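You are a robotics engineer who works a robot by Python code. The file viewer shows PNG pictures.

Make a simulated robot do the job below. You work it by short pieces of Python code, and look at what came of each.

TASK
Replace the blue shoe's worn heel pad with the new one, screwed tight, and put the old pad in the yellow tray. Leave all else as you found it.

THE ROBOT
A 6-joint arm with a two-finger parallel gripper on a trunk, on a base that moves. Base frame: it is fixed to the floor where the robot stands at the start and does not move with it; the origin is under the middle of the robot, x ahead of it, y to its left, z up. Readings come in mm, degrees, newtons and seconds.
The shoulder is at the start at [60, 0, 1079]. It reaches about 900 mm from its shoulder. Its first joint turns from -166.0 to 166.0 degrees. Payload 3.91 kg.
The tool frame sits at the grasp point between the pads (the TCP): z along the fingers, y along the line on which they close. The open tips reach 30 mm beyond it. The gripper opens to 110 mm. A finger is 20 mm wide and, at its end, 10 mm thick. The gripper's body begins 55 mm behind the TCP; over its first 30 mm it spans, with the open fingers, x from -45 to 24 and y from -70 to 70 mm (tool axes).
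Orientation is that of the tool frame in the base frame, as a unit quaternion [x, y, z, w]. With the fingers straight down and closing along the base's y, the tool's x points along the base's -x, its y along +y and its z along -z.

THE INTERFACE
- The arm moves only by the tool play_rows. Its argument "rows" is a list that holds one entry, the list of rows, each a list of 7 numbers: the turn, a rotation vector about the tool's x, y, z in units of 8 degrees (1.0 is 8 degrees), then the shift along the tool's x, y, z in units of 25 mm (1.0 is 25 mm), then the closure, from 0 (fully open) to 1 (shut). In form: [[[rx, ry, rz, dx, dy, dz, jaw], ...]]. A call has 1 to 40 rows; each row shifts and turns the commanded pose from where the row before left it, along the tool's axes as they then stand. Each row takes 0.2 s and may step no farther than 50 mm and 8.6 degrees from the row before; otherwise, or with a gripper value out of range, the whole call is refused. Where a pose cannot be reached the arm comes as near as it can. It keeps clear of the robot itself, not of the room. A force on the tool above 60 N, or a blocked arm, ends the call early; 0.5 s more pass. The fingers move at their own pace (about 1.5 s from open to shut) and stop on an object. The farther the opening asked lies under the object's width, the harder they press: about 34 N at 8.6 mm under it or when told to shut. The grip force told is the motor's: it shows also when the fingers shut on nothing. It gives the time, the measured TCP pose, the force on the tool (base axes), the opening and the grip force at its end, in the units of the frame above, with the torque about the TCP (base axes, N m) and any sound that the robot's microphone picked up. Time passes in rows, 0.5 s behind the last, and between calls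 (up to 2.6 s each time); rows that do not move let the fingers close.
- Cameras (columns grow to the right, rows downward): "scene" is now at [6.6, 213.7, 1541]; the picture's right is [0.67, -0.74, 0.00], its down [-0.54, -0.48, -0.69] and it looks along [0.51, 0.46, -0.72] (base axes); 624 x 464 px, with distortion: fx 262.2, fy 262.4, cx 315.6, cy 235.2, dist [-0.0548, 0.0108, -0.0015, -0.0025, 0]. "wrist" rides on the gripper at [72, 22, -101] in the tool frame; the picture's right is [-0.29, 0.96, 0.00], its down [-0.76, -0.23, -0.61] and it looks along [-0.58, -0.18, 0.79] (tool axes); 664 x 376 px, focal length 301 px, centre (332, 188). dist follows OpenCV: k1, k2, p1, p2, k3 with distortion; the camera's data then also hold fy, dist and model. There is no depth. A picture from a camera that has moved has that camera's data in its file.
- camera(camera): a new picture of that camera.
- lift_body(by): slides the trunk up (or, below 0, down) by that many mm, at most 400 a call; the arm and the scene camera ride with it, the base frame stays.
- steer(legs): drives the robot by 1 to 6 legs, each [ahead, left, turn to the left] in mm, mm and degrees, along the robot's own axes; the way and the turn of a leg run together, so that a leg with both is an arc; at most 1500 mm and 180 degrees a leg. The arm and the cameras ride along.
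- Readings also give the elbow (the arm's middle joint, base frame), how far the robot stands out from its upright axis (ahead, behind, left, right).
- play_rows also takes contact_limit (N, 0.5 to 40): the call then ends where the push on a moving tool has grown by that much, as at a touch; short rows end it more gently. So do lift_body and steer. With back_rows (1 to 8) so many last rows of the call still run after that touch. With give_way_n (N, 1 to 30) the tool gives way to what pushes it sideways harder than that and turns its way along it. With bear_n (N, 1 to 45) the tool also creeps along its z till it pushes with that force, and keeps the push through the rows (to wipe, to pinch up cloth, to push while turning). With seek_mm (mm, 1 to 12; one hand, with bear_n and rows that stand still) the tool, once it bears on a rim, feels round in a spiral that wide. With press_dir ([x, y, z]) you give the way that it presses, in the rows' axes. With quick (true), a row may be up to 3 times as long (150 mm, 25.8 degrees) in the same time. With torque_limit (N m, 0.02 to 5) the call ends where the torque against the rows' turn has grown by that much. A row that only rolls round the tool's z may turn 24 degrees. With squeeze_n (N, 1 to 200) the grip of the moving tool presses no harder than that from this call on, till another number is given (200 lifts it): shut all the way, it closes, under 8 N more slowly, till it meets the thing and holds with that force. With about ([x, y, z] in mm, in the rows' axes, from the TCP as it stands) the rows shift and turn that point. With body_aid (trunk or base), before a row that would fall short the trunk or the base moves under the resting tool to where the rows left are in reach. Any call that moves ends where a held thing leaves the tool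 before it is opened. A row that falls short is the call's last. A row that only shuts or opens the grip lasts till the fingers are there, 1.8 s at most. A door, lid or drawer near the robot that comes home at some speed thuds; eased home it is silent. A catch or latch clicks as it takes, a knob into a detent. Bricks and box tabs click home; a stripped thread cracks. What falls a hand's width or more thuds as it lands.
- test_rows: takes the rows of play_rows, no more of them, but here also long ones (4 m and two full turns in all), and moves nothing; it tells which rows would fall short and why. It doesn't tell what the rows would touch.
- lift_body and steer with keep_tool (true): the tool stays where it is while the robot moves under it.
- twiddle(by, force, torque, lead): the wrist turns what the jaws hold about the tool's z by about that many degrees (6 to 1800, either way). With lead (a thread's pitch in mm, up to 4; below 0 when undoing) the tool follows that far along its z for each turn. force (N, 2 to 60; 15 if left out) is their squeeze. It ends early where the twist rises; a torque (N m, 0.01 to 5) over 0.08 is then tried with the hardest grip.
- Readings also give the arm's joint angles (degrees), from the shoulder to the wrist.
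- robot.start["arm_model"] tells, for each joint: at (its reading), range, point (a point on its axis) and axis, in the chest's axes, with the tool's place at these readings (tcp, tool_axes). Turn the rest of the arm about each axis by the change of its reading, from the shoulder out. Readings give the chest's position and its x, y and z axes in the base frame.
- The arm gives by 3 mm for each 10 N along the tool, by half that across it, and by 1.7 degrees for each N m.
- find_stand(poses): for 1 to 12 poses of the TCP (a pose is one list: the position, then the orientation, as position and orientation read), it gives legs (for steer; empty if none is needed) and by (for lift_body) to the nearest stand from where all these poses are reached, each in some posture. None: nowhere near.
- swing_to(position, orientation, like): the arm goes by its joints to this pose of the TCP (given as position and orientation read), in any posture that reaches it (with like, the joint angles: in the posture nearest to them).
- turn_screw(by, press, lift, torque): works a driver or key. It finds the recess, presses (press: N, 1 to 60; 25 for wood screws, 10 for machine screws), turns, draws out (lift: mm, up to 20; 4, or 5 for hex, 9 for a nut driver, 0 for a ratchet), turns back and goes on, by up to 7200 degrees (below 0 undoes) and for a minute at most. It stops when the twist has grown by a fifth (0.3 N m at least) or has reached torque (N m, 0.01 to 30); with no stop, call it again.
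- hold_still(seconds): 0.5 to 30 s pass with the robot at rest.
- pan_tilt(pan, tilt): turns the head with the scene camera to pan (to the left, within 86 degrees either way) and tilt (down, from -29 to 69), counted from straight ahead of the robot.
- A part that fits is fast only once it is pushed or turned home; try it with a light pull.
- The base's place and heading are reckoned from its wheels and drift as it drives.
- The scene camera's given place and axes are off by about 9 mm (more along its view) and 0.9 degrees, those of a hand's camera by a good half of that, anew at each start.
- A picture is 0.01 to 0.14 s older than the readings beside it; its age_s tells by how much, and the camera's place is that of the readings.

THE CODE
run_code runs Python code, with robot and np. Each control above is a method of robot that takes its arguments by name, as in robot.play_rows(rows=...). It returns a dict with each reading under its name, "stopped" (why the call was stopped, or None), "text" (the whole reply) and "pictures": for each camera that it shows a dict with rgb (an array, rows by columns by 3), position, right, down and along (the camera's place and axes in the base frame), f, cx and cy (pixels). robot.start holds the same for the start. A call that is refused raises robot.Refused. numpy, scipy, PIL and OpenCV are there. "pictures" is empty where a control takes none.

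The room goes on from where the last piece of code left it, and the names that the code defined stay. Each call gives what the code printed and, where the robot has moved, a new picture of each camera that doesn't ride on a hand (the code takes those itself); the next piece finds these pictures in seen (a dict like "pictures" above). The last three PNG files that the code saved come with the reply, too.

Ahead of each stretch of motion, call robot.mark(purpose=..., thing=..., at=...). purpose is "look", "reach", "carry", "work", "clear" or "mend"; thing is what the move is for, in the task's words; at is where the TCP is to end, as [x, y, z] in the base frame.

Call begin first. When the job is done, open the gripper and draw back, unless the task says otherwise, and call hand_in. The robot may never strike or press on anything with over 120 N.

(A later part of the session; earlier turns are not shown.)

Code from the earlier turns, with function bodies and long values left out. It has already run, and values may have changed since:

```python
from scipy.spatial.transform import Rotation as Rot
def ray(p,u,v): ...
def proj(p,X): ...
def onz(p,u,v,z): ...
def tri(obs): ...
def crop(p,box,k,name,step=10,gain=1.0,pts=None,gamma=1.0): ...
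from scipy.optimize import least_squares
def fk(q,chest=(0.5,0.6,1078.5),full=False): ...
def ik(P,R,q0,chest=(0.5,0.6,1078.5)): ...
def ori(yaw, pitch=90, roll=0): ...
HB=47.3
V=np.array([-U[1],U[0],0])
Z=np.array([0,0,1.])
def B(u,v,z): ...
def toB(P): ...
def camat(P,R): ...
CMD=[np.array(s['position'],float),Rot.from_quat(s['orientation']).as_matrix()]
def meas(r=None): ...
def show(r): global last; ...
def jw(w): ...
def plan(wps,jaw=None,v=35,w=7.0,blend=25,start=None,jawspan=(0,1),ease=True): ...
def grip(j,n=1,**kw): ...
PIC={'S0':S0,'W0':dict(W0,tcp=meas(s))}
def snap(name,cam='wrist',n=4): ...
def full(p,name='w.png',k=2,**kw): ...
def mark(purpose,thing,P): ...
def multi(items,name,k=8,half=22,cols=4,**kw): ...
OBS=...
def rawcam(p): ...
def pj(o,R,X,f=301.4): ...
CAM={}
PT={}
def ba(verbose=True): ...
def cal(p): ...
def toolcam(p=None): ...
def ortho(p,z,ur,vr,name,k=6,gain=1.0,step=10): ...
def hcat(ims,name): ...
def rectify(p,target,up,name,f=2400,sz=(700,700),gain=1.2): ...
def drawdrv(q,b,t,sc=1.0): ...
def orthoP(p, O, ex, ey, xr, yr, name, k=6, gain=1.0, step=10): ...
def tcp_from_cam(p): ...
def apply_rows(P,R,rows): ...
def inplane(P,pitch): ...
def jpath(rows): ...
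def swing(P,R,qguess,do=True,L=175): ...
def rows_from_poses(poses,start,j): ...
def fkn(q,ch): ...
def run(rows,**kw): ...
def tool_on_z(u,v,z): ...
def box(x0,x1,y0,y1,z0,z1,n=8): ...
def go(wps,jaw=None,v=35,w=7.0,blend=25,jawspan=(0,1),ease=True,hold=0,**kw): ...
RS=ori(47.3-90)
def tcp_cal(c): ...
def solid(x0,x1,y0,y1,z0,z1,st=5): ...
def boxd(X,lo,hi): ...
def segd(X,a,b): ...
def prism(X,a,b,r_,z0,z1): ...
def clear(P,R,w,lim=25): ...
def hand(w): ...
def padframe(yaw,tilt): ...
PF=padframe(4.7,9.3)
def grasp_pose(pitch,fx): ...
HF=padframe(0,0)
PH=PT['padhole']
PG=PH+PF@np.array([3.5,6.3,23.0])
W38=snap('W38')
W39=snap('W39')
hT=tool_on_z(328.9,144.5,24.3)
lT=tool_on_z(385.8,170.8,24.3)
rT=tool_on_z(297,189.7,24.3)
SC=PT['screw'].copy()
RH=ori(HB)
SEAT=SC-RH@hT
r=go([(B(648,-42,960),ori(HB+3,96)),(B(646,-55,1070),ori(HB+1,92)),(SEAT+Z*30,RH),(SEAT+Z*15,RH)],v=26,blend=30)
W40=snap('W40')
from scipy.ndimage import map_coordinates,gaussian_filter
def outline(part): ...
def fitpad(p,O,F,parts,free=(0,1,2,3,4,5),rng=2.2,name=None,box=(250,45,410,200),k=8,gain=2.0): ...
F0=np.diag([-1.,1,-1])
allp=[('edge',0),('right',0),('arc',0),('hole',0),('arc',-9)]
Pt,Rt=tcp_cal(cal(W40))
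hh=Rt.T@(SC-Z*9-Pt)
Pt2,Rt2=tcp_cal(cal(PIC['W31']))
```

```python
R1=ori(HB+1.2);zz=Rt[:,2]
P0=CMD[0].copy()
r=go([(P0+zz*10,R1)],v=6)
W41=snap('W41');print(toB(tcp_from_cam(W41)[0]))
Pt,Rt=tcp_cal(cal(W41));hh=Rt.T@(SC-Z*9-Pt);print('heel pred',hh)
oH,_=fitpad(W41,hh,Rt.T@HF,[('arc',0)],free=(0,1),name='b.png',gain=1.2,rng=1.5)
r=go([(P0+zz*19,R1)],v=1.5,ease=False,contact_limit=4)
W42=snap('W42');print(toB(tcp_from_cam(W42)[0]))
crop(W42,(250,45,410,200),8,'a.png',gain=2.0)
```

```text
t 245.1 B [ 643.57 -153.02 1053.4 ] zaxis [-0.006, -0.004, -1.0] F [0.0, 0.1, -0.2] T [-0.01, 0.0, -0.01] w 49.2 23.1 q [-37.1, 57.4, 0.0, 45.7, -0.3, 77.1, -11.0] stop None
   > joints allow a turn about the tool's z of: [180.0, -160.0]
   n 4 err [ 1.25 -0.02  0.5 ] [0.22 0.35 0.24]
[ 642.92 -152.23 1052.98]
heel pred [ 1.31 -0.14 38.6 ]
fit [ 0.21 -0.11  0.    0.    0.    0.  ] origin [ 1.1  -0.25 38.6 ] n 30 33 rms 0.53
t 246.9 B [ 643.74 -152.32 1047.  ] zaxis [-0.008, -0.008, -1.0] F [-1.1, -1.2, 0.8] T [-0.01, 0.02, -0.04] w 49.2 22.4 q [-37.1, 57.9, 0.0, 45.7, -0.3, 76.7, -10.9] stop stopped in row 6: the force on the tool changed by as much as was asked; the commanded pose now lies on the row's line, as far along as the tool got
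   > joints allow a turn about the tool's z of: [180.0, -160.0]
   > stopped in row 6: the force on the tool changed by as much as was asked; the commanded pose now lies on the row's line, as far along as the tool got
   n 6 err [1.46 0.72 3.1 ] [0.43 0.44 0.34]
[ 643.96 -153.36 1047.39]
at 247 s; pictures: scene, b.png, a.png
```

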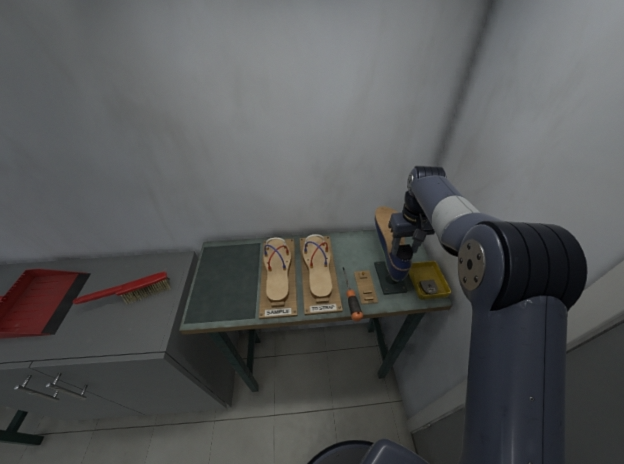

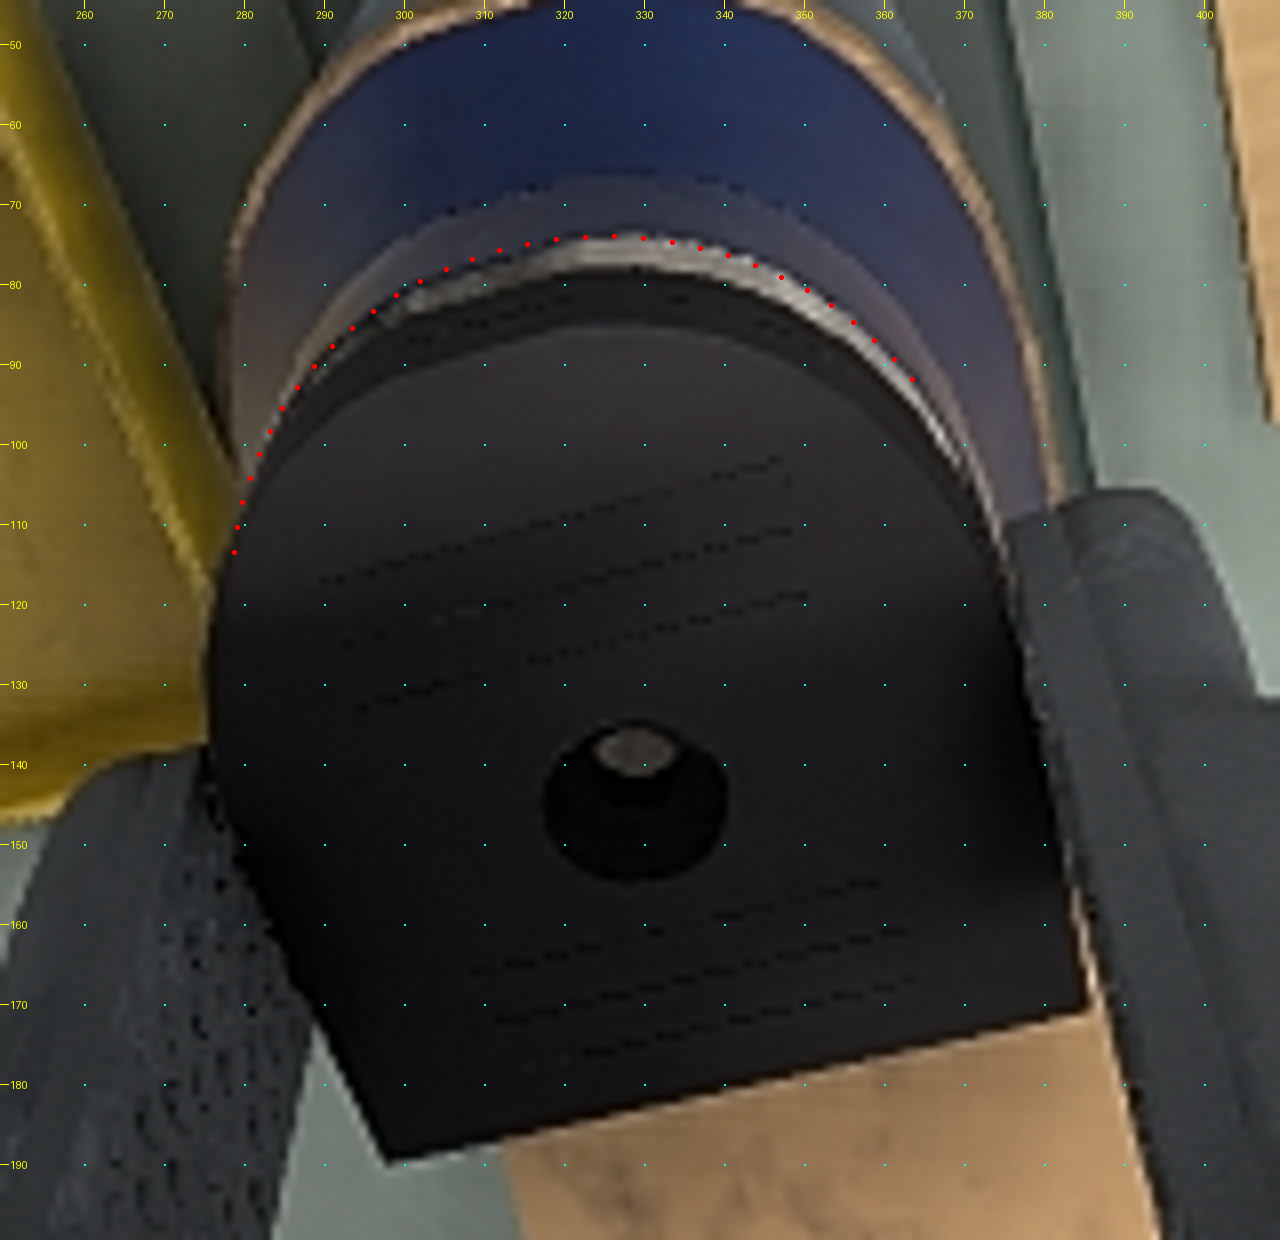

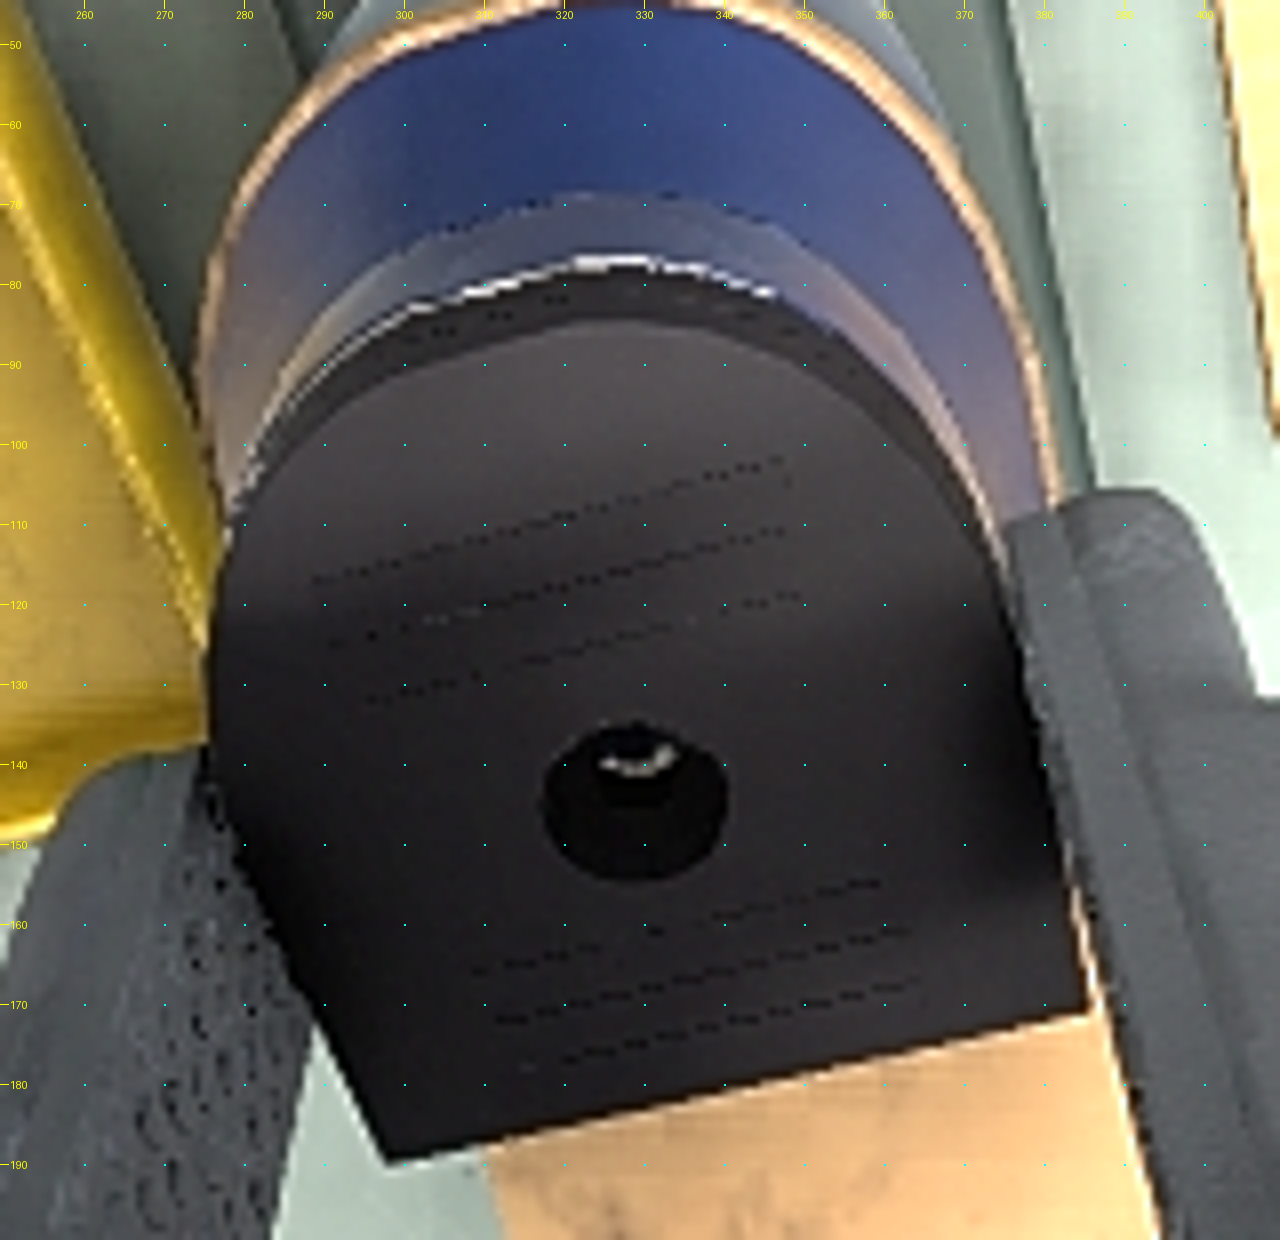

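```python
mark('work','new heel pad',CMD[0])
r=robot.play_rows(rows=[[[0,0,0,0.4/25,-0.3/25,0,1.0]]+[[0,0,0,0,0,0,1.0]]*3],bear_n=10);show(r);CMD[:]=meas(r)
W43=snap('W43');print(toB(tcp_from_cam(W43)[0]))
crop(W43,(250,45,410,200),8,'a.png',gain=2.0)
```

```text
t 247.9 B [ 643.6  -152.31 1046.7 ] zaxis [0.002, -0.005, -1.0] F [-3.2, -0.3, 10.9] T [0.01, 0.04, -0.1] w 49.2 22.4 q [-37.1, 57.8, 0.0, 46.0, -0.3, 76.1, -11.3] stop None
   > mean force: [-2.25, -1.58, 9.66]
   > joints allow a turn about the tool's z of: [180.0, -160.0]
[ 644.58 -154.04 1046.6 ]
at 248 s; pictures: scene, a.png
```

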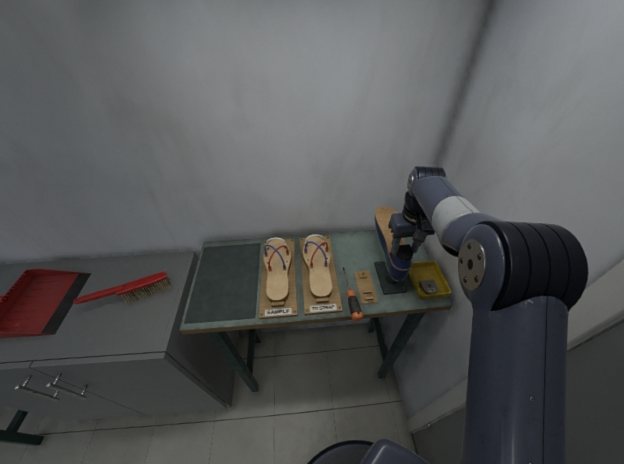

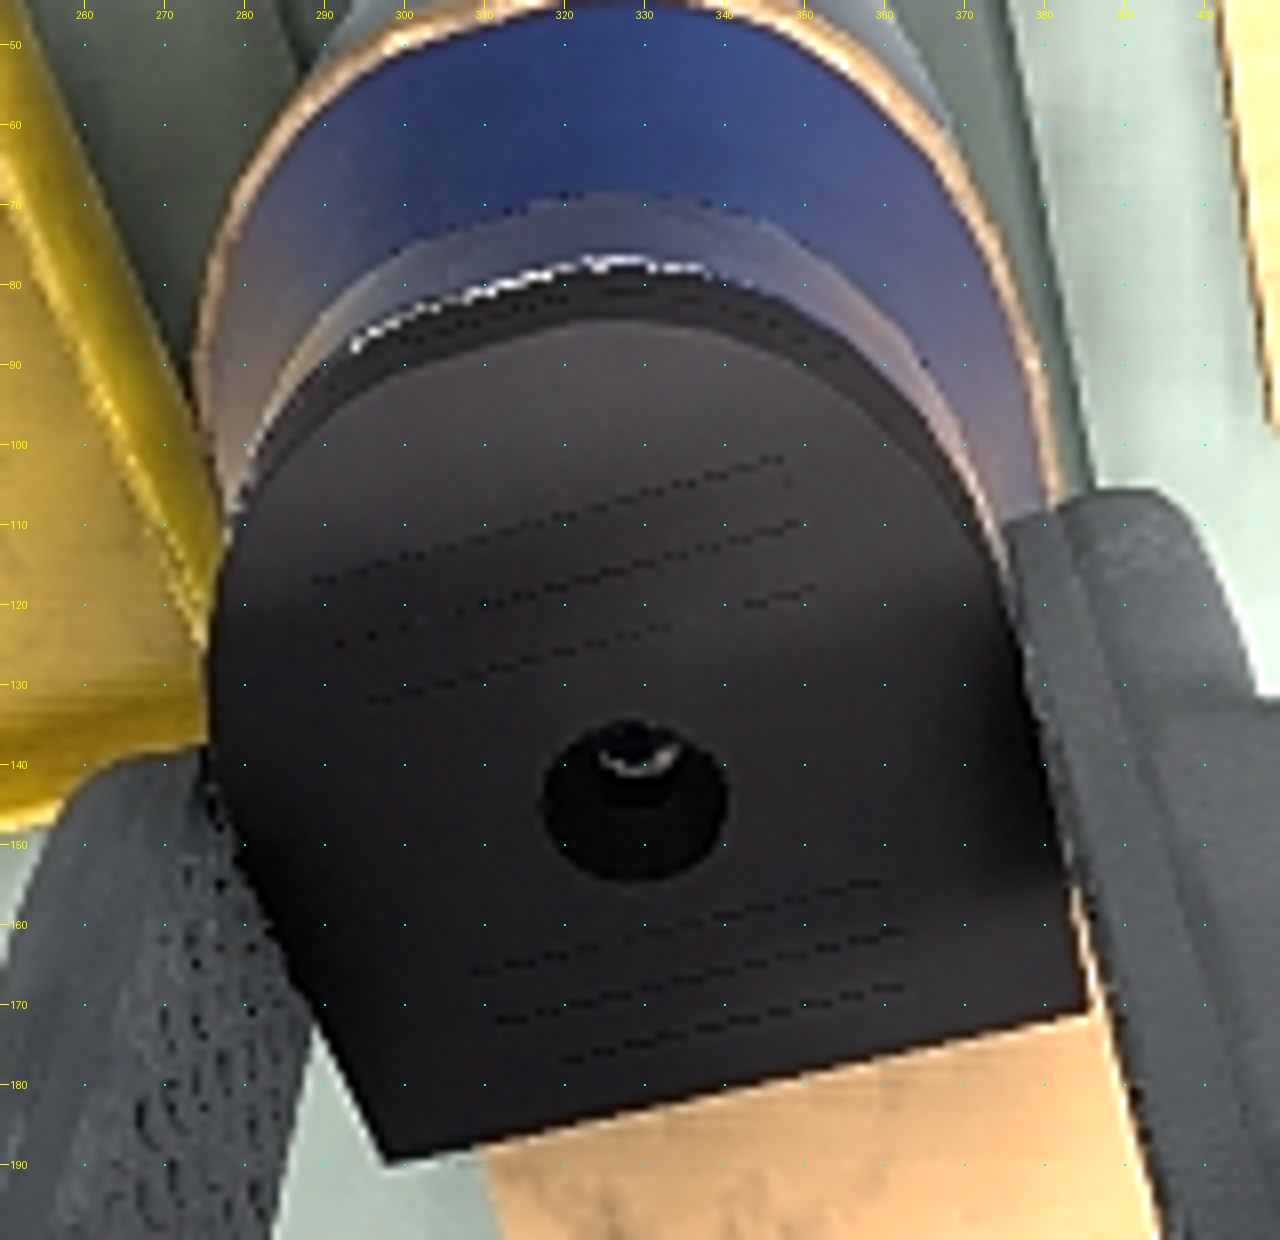

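```python
r=robot.play_rows(rows=[[[0,0,0,0.5/25,-0.3/25,-2.2/25,1.0],[0,0,0,0.5/25,-0.3/25,-0.4/25,1.0]]]);show(r);CMD[:]=meas(r)
W44=snap('W44');print(toB(tcp_from_cam(W44)[0]))
crop(W44,(250,45,410,200),8,'a.png',gain=2.0)
multi([('W31',326,136),('W43',328,142),('W44',328,142),('W31',326,72),('W43',328,80),('W44',328,80)],'b.png',k=14,half=16,cols=3,gain=3)
```

```text
t 248.4 B [ 643.53 -152.38 1046.7 ] zaxis [0.0, -0.004, -1.0] F [-1.0, 1.6, 7.0] T [-0.03, 0.03, 0.01] w 49.2 23.2 q [-37.1, 57.6, 0.0, 46.3, -0.3, 75.9, -11.3] stop None
   > joints allow a turn about the tool's z of: [180.0, -160.0]
[ 644.57 -154.07 1046.65]
at 248 s; pictures: scene, a.png, b.png
```

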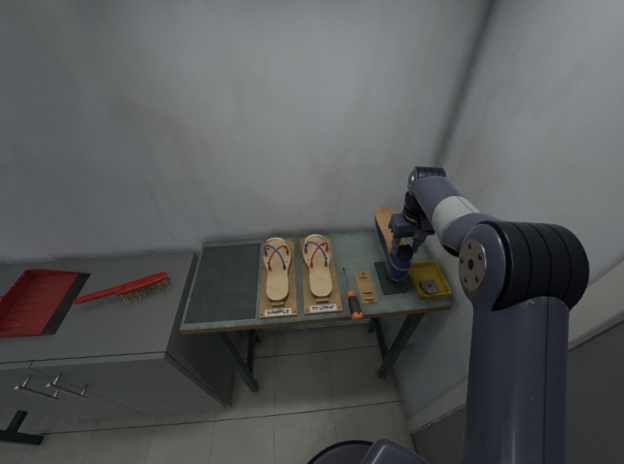

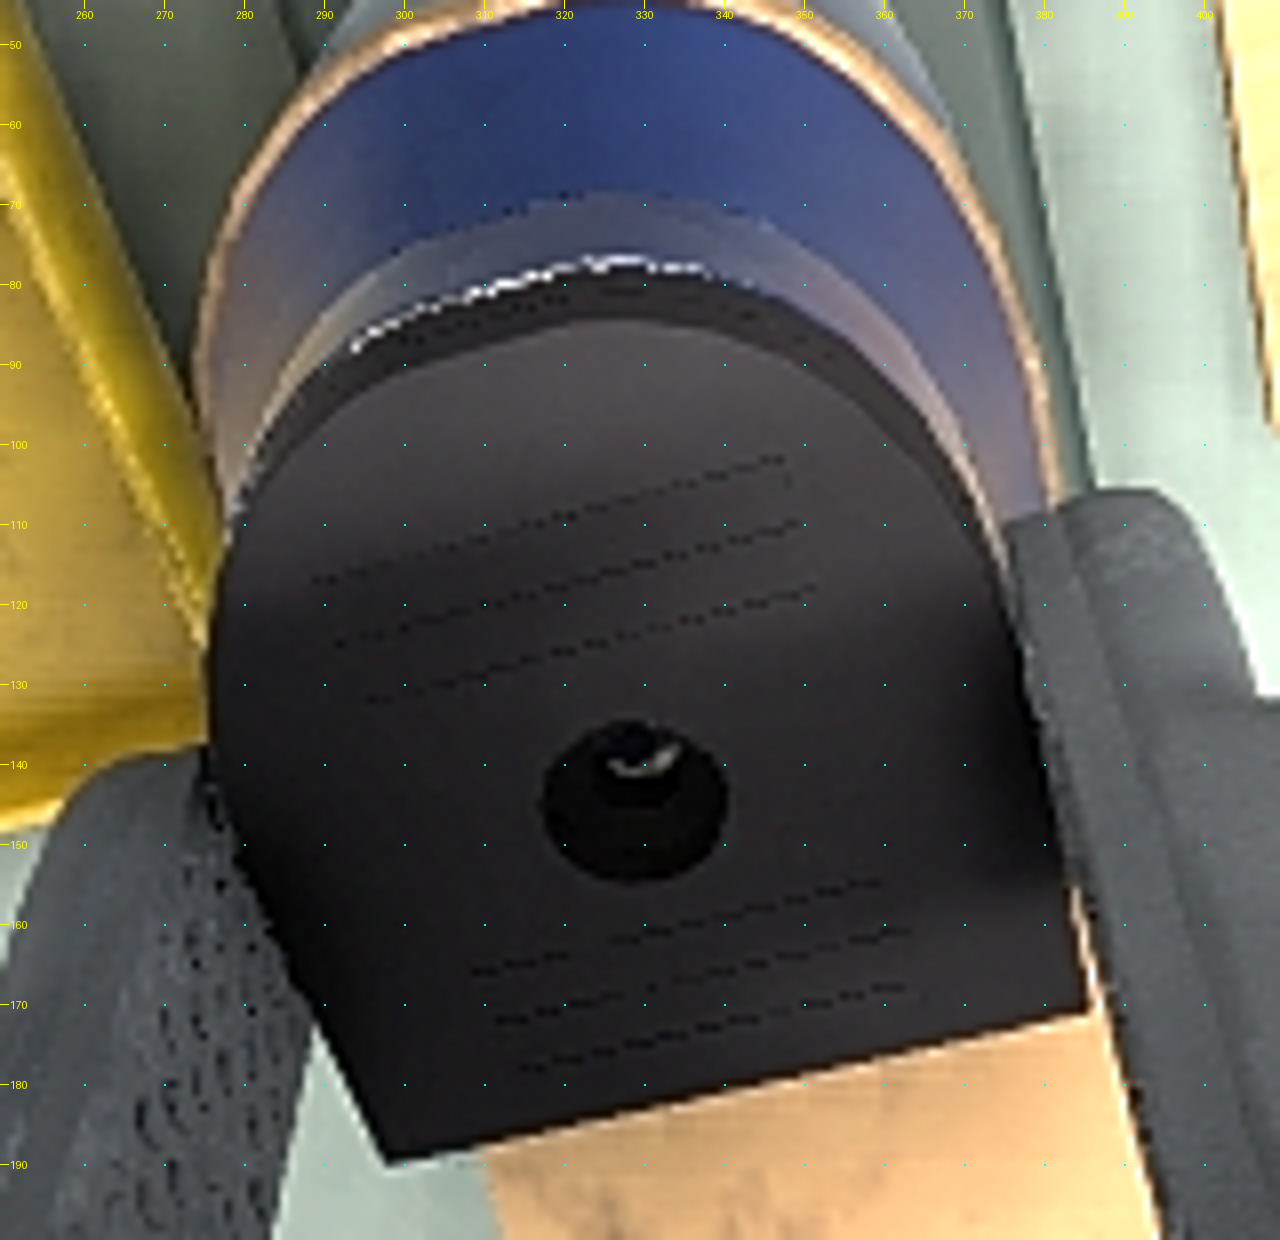

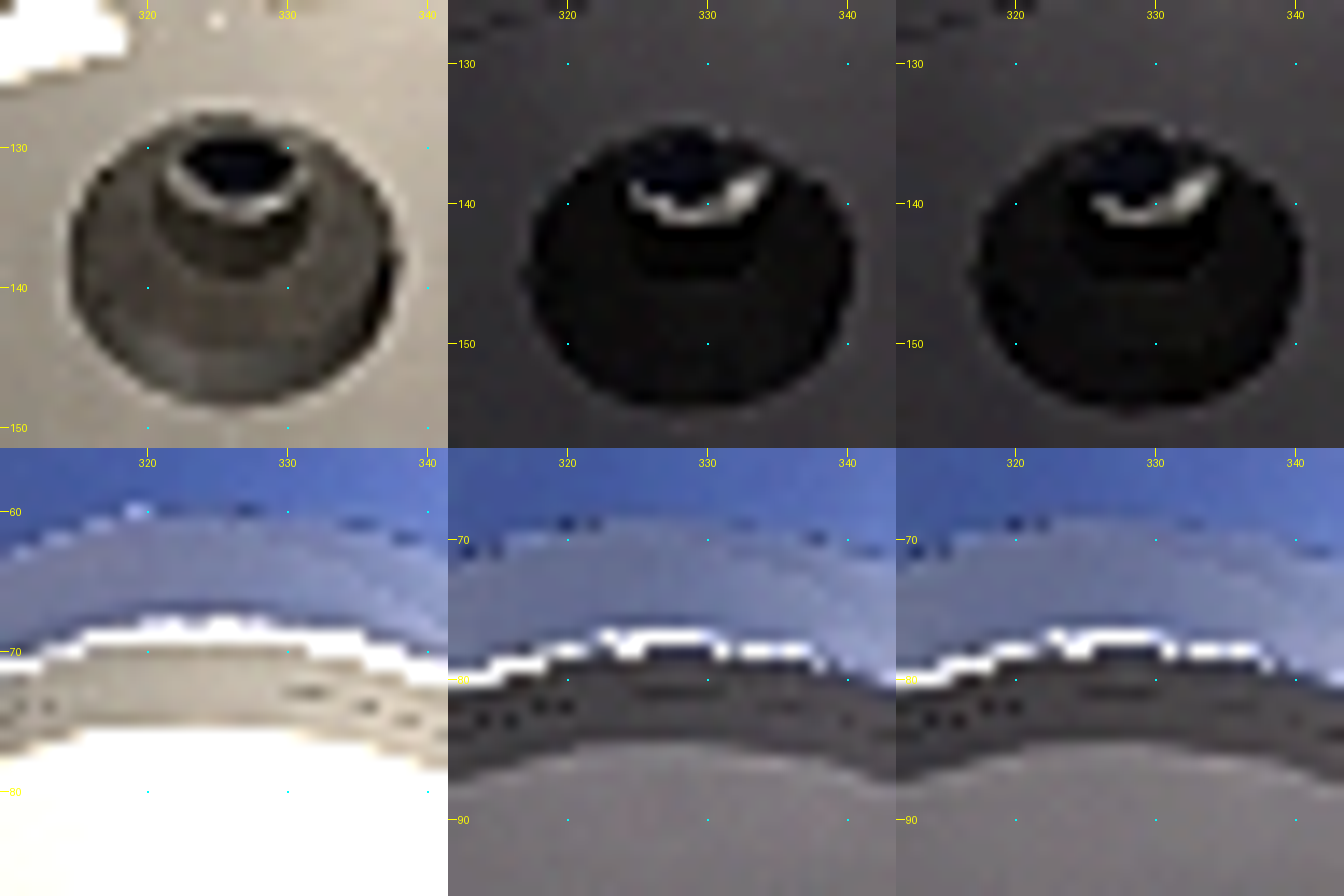

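```python
mark('clear','new heel pad',CMD[0]+Z*25)
r=grip(jw(58));CMD[:]=meas(r)
r=go([(CMD[0]+Z*22,None)],v=14)
W45=snap('W45');crop(W45,(250,45,410,200),7,'b.png',gain=2.0)
CMD[0]=(meas()[0]+tcp_from_cam(W45)[0]+CMD[0])/3
BH=PT['blkhole'].copy()
mark('reach','heel screw',BH+Z*35)
r=go([(B(665,-100,1082),ori(10)),(B(685,-58,1065),ori(-35)),(B(686,-60,1005),RS),(BH+Z*54,RS)],v=30,w=13,quick=True,jaw=jw(19))
W46=snap('W46');print(toB(tcp_from_cam(W46)[0]))
multi([('W46',329,122),('W29',327,120),('W37',337,193),('W33',503,72)],'a.png',k=14,half=22,cols=2,gain=1.5)
print(proj(cal(W46),BH),proj(cal(PIC['W33']),BH))
```

```text
t 249.4 B [ 643.72 -152.88 1045.5 ] zaxis [-0.002, -0.006, -1.0] F [0.2, -0.3, 0.6] T [0.01, 0.0, 0.01] w 58.1 0.0 q [-37.1, 57.8, 0.0, 45.8, -0.3, 76.4, -11.3] stop None
   > mean force: [-0.31, 0.01, 0.32]
   > joints allow a turn about the tool's z of: [180.0, -160.0]
t 250.6 B [ 643.55 -153.58 1067.2 ] zaxis [-0.002, -0.006, -1.0] F [-0.1, -0.7, 0.5] T [0.03, -0.01, 0.0] w 58.1 0.0 q [-37.0, 56.6, 0.0, 44.6, -0.3, 78.8, -11.4] stop None
   > joints allow a turn about the tool's z of: [180.0, -160.0]
   n 4 err [-0.17 -0.7  -0.3 ] [ 0.  0. -0.]
t 253.8 B [686.  -62.3 911.8] zaxis [-0.001, 0.002, -1.0] F [0.0, 0.3, -0.1] T [-0.01, 0.01, 0.02] w 18.6 0.1 q [-45.6, 74.1, 0.0, 37.6, 0.1, 68.3, 88.3] stop None
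   > joints allow a turn about the tool's z of: [80.0, -260.0]
   n 14 err [ 0.74  0.56 -3.09] [0.04 0.11 0.01]
[684.67 -61.9  912.99]
[330.26 122.45] [545.64  60.33]
at 254 s; pictures: scene, b.png, a.png
```

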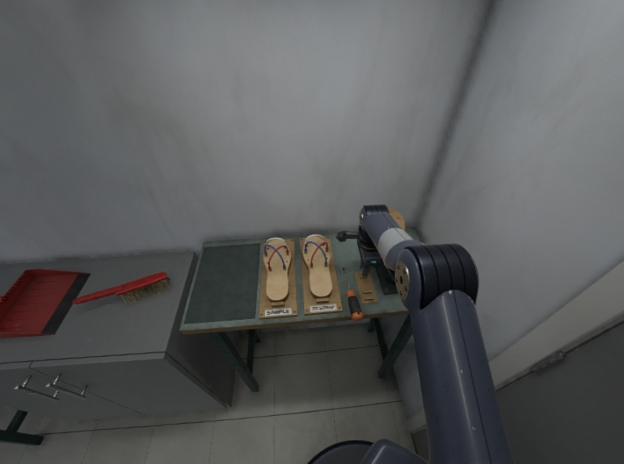

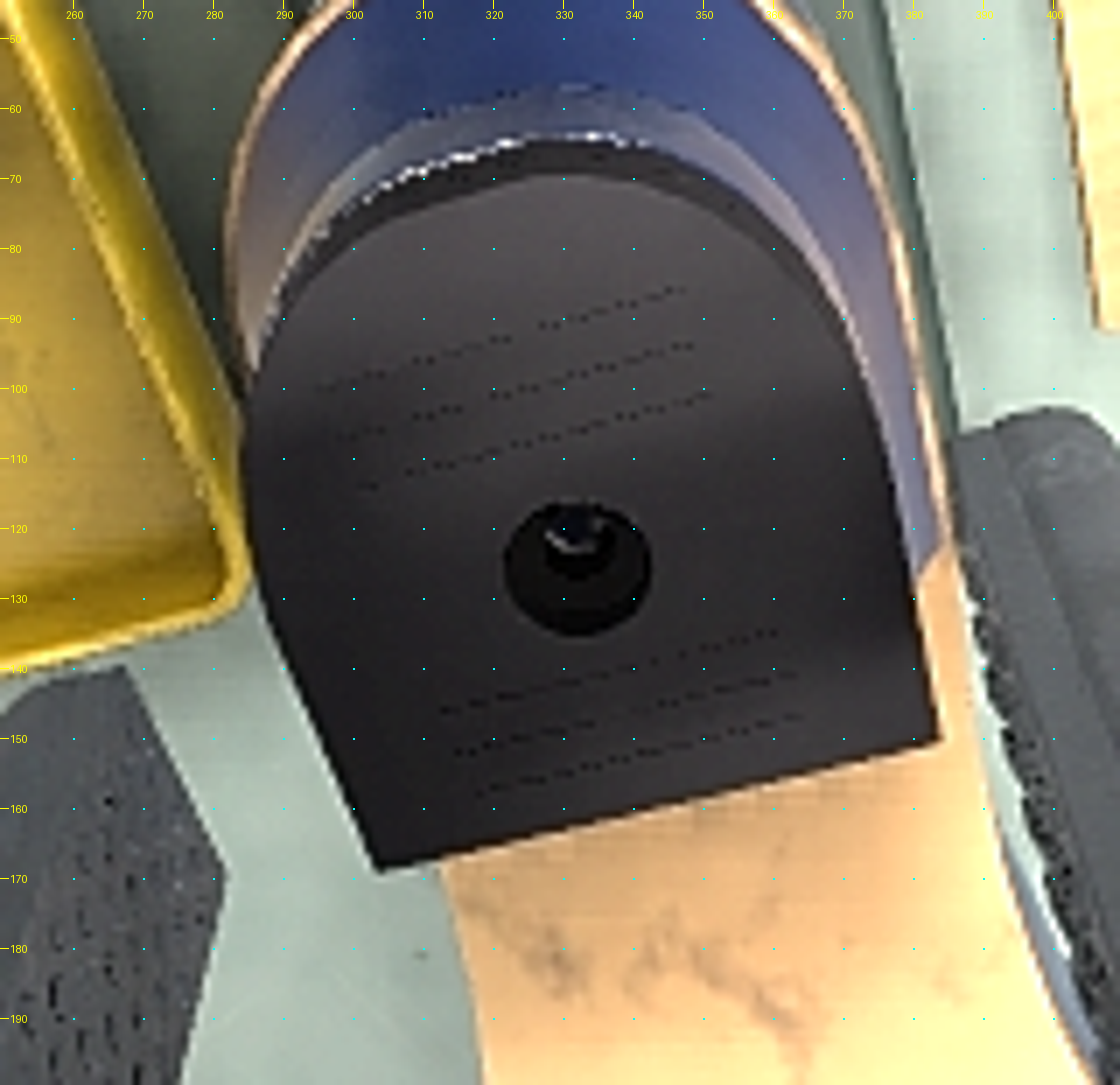

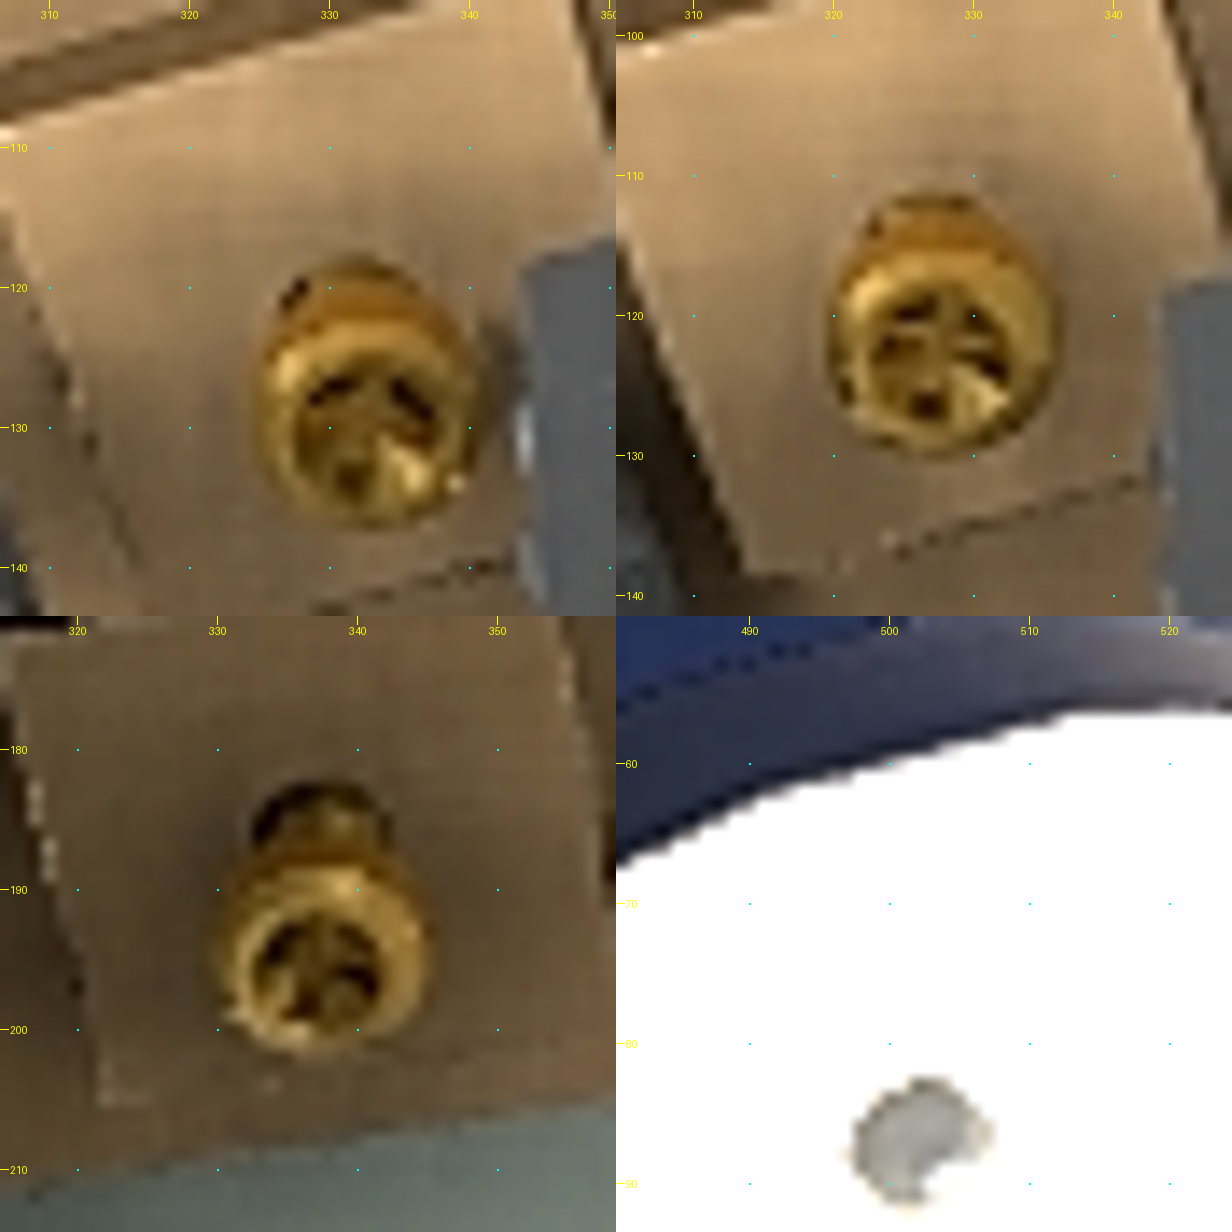

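```python
X,e=tri([(cal(W46),332.6,129.8),(cal(PIC['W29']),327.5,122.7),(CAM['W37'],337,196)]);print(toB(X),e)
Pt,Rt=tcp_cal(cal(W46));dz=Pt[2]-872.0
a=tool_on_z(332.6,129.8,dz);print(a)
r=go([(CMD[0]+CMD[1]@(a-[0,0,24]),None)],v=7,contact_limit=4)
W47=snap('W47');print(toB(tcp_from_cam(W47)[0]))
tc=toolcam()
crop(W47,(295,110,365,175),14,'a.png',gain=1.6,step=5,pts=[proj(tc,[0,0,24])])
```

```text
[686.53 -63.17 870.4 ] [0.2, 0.4, 0.2]
[-0.2   1.61 40.39]
t 255.3 B [686.58 -63.67 895.9 ] zaxis [-0.003, 0.003, -1.0] F [0.7, 0.3, -0.5] T [0.02, 0.02, 0.0] w 18.6 0.0 q [-45.5, 76.0, 0.0, 36.6, 0.1, 67.5, 88.2] stop None
   > joints allow a turn about the tool's z of: [80.0, -260.0]
   n 5 err [-0.28 -0.61 -2.59] [0.19 0.17 0.01]
[686.84 -63.31 895.6 ]
at 255 s; pictures: scene, a.png
```

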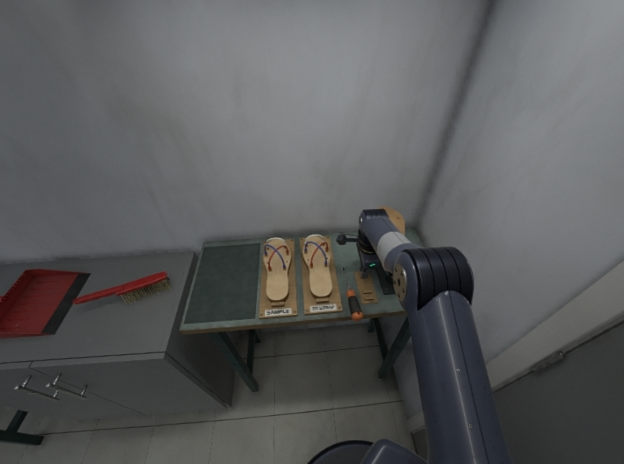

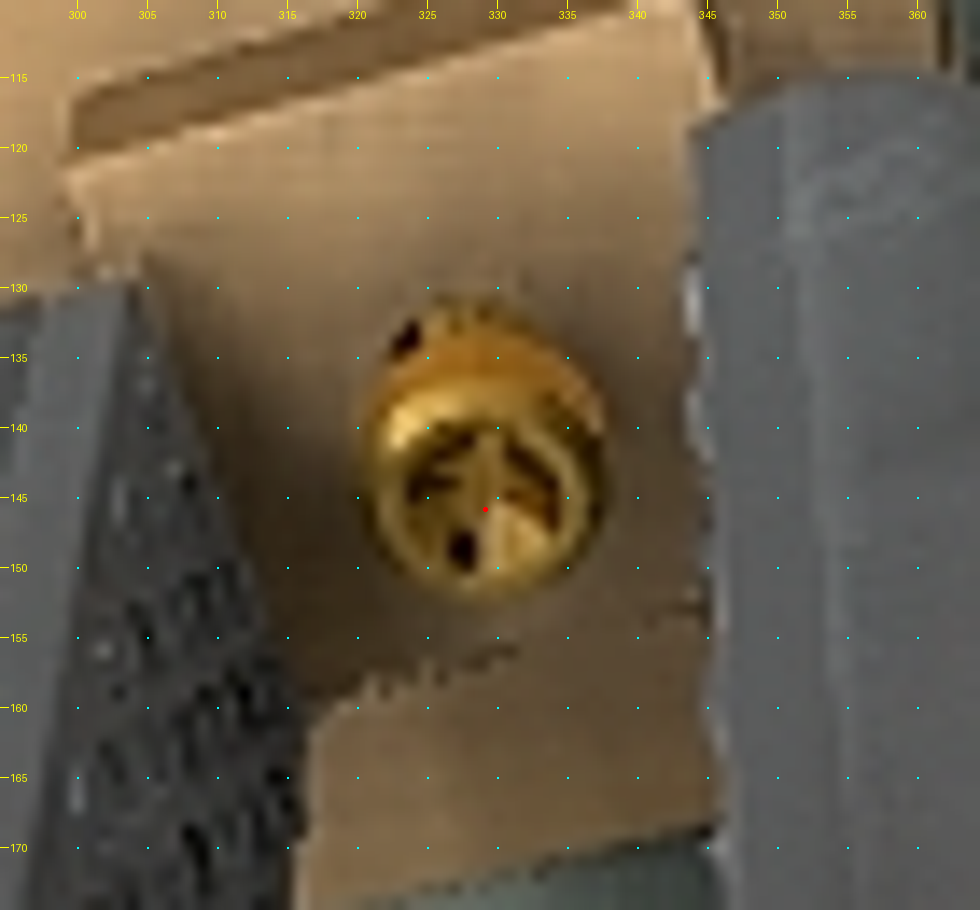

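```python
r=run([[0,0,0,0,0,1.1/25,jw(19)],[0,0,0,0,0,0,1.0],[0,0,0,0,0,0,1.0]],squeeze_n=20)
mark('carry','heel screw',SC+Z*31)
r=go([(CMD[0]+Z*18,None)],v=6)
W48=snap('W48');print(toB(tcp_from_cam(W48)[0]))
multi([('W48',329,135),('W26',329,135)],'a.png',k=15,half=24,cols=2,gain=1.6)
```

```text
t 256.4 B [687.01 -63.4  895.7 ] zaxis [-0.001, 0.002, -1.0] F [-0.7, -0.6, 0.1] T [0.03, 0.0, -0.01] w 8.1 20.3 q [-45.6, 76.1, 0.0, 36.5, 0.1, 67.4, 88.3] stop None
   > mean force: [-0.27, -0.65, -0.34]
   > joints allow a turn about the tool's z of: [80.0, -260.0]
   n 3 err [ 0.15 -0.34 -1.69] [0.04 0.11 0.01]
t 257.7 B [687.92 -61.88 914.4 ] zaxis [-0.001, 0.002, -1.0] F [-0.3, 0.2, 0.0] T [0.03, 0.0, 0.01] w 8.1 20.5 q [-45.6, 74.2, 0.0, 37.0, 0.1, 68.8, 88.3] stop None
   > joints allow a turn about the tool's z of: [80.0, -260.0]
   n 5 err [ 1.06  1.18 -0.99] [0.04 0.11 0.01]
[686.54 -61.85 914.67]
at 258 s; pictures: scene, a.png
```

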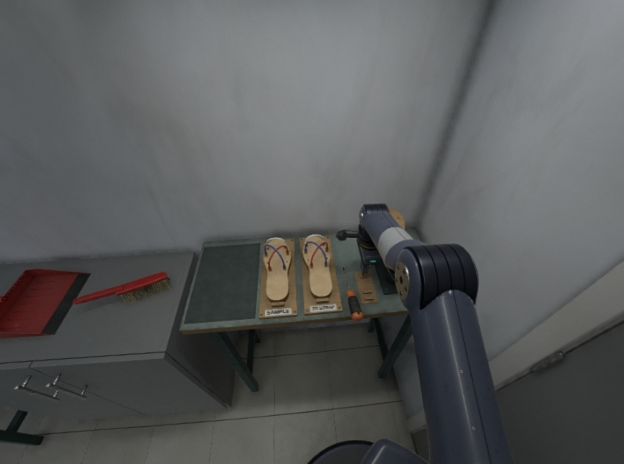

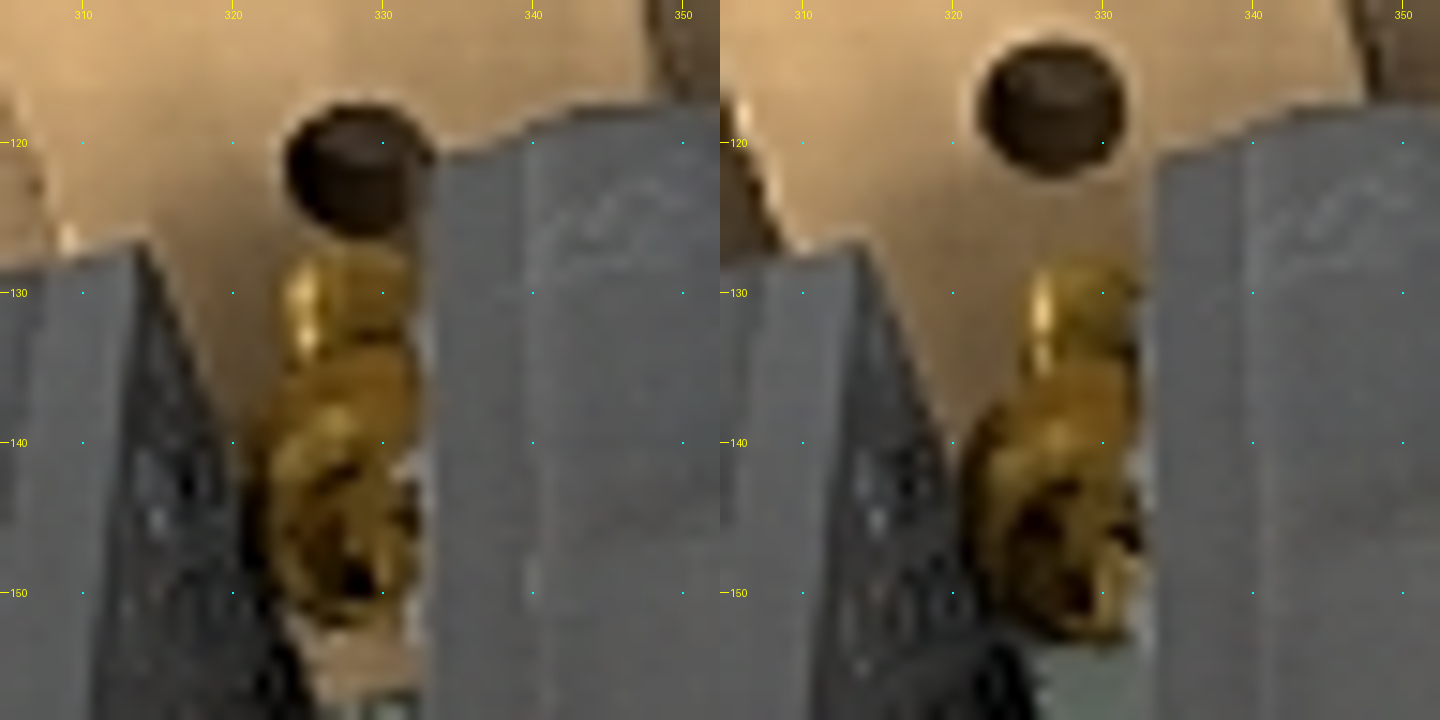

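```python
END=tool_on_z(328.3,130.7,39.4);print(END)
CMD[0]=CMD[0]+B(.3,.5,-1.2)
T0=SC-RH@END
r=go([(B(686,-59,1005),RS),(B(683,-60,1070),ori(-35)),(B(660,-105,1092),ori(12)),(T0+Z*24,RH),(T0+Z*7,RH)],v=26,w=12,quick=True,blend=20)
W49=snap('W49');print(toB(tcp_from_cam(W49)[0]))
Pt,Rt=tcp_cal(cal(W49));print(Rt.T@(SC-Pt),proj(cal(W49),SC),proj(cal(W49),SC-Z*4.5))
crop(W49,(300,100,360,160),17,'a.png',gain=3,step=5)
crop(W49,(250,45,410,200),7,'b.png',gain=2.0)
```

```text
[ 0.43 -0.55 39.4 ]
t 261.3 B [ 643.75 -153.95 1068.9 ] zaxis [-0.004, 0.002, -1.0] F [0.2, 0.4, -0.1] T [-0.02, 0.01, -0.02] w 8.1 20.3 q [-36.8, 56.5, 0.0, 44.5, 0.1, 79.1, -10.4] stop None
   > joints allow a turn about the tool's z of: [180.0, -160.0]
   n 16 err [ 1.59 -1.59 -1.1 ] [-0.09  0.21  0.12]
[ 644.28 -153.72 1069.91]
[ 2.12  0.83 45.82] [330.01 121.75] [330.08 118.17]
at 261 s; pictures: scene, a.png, b.png
```

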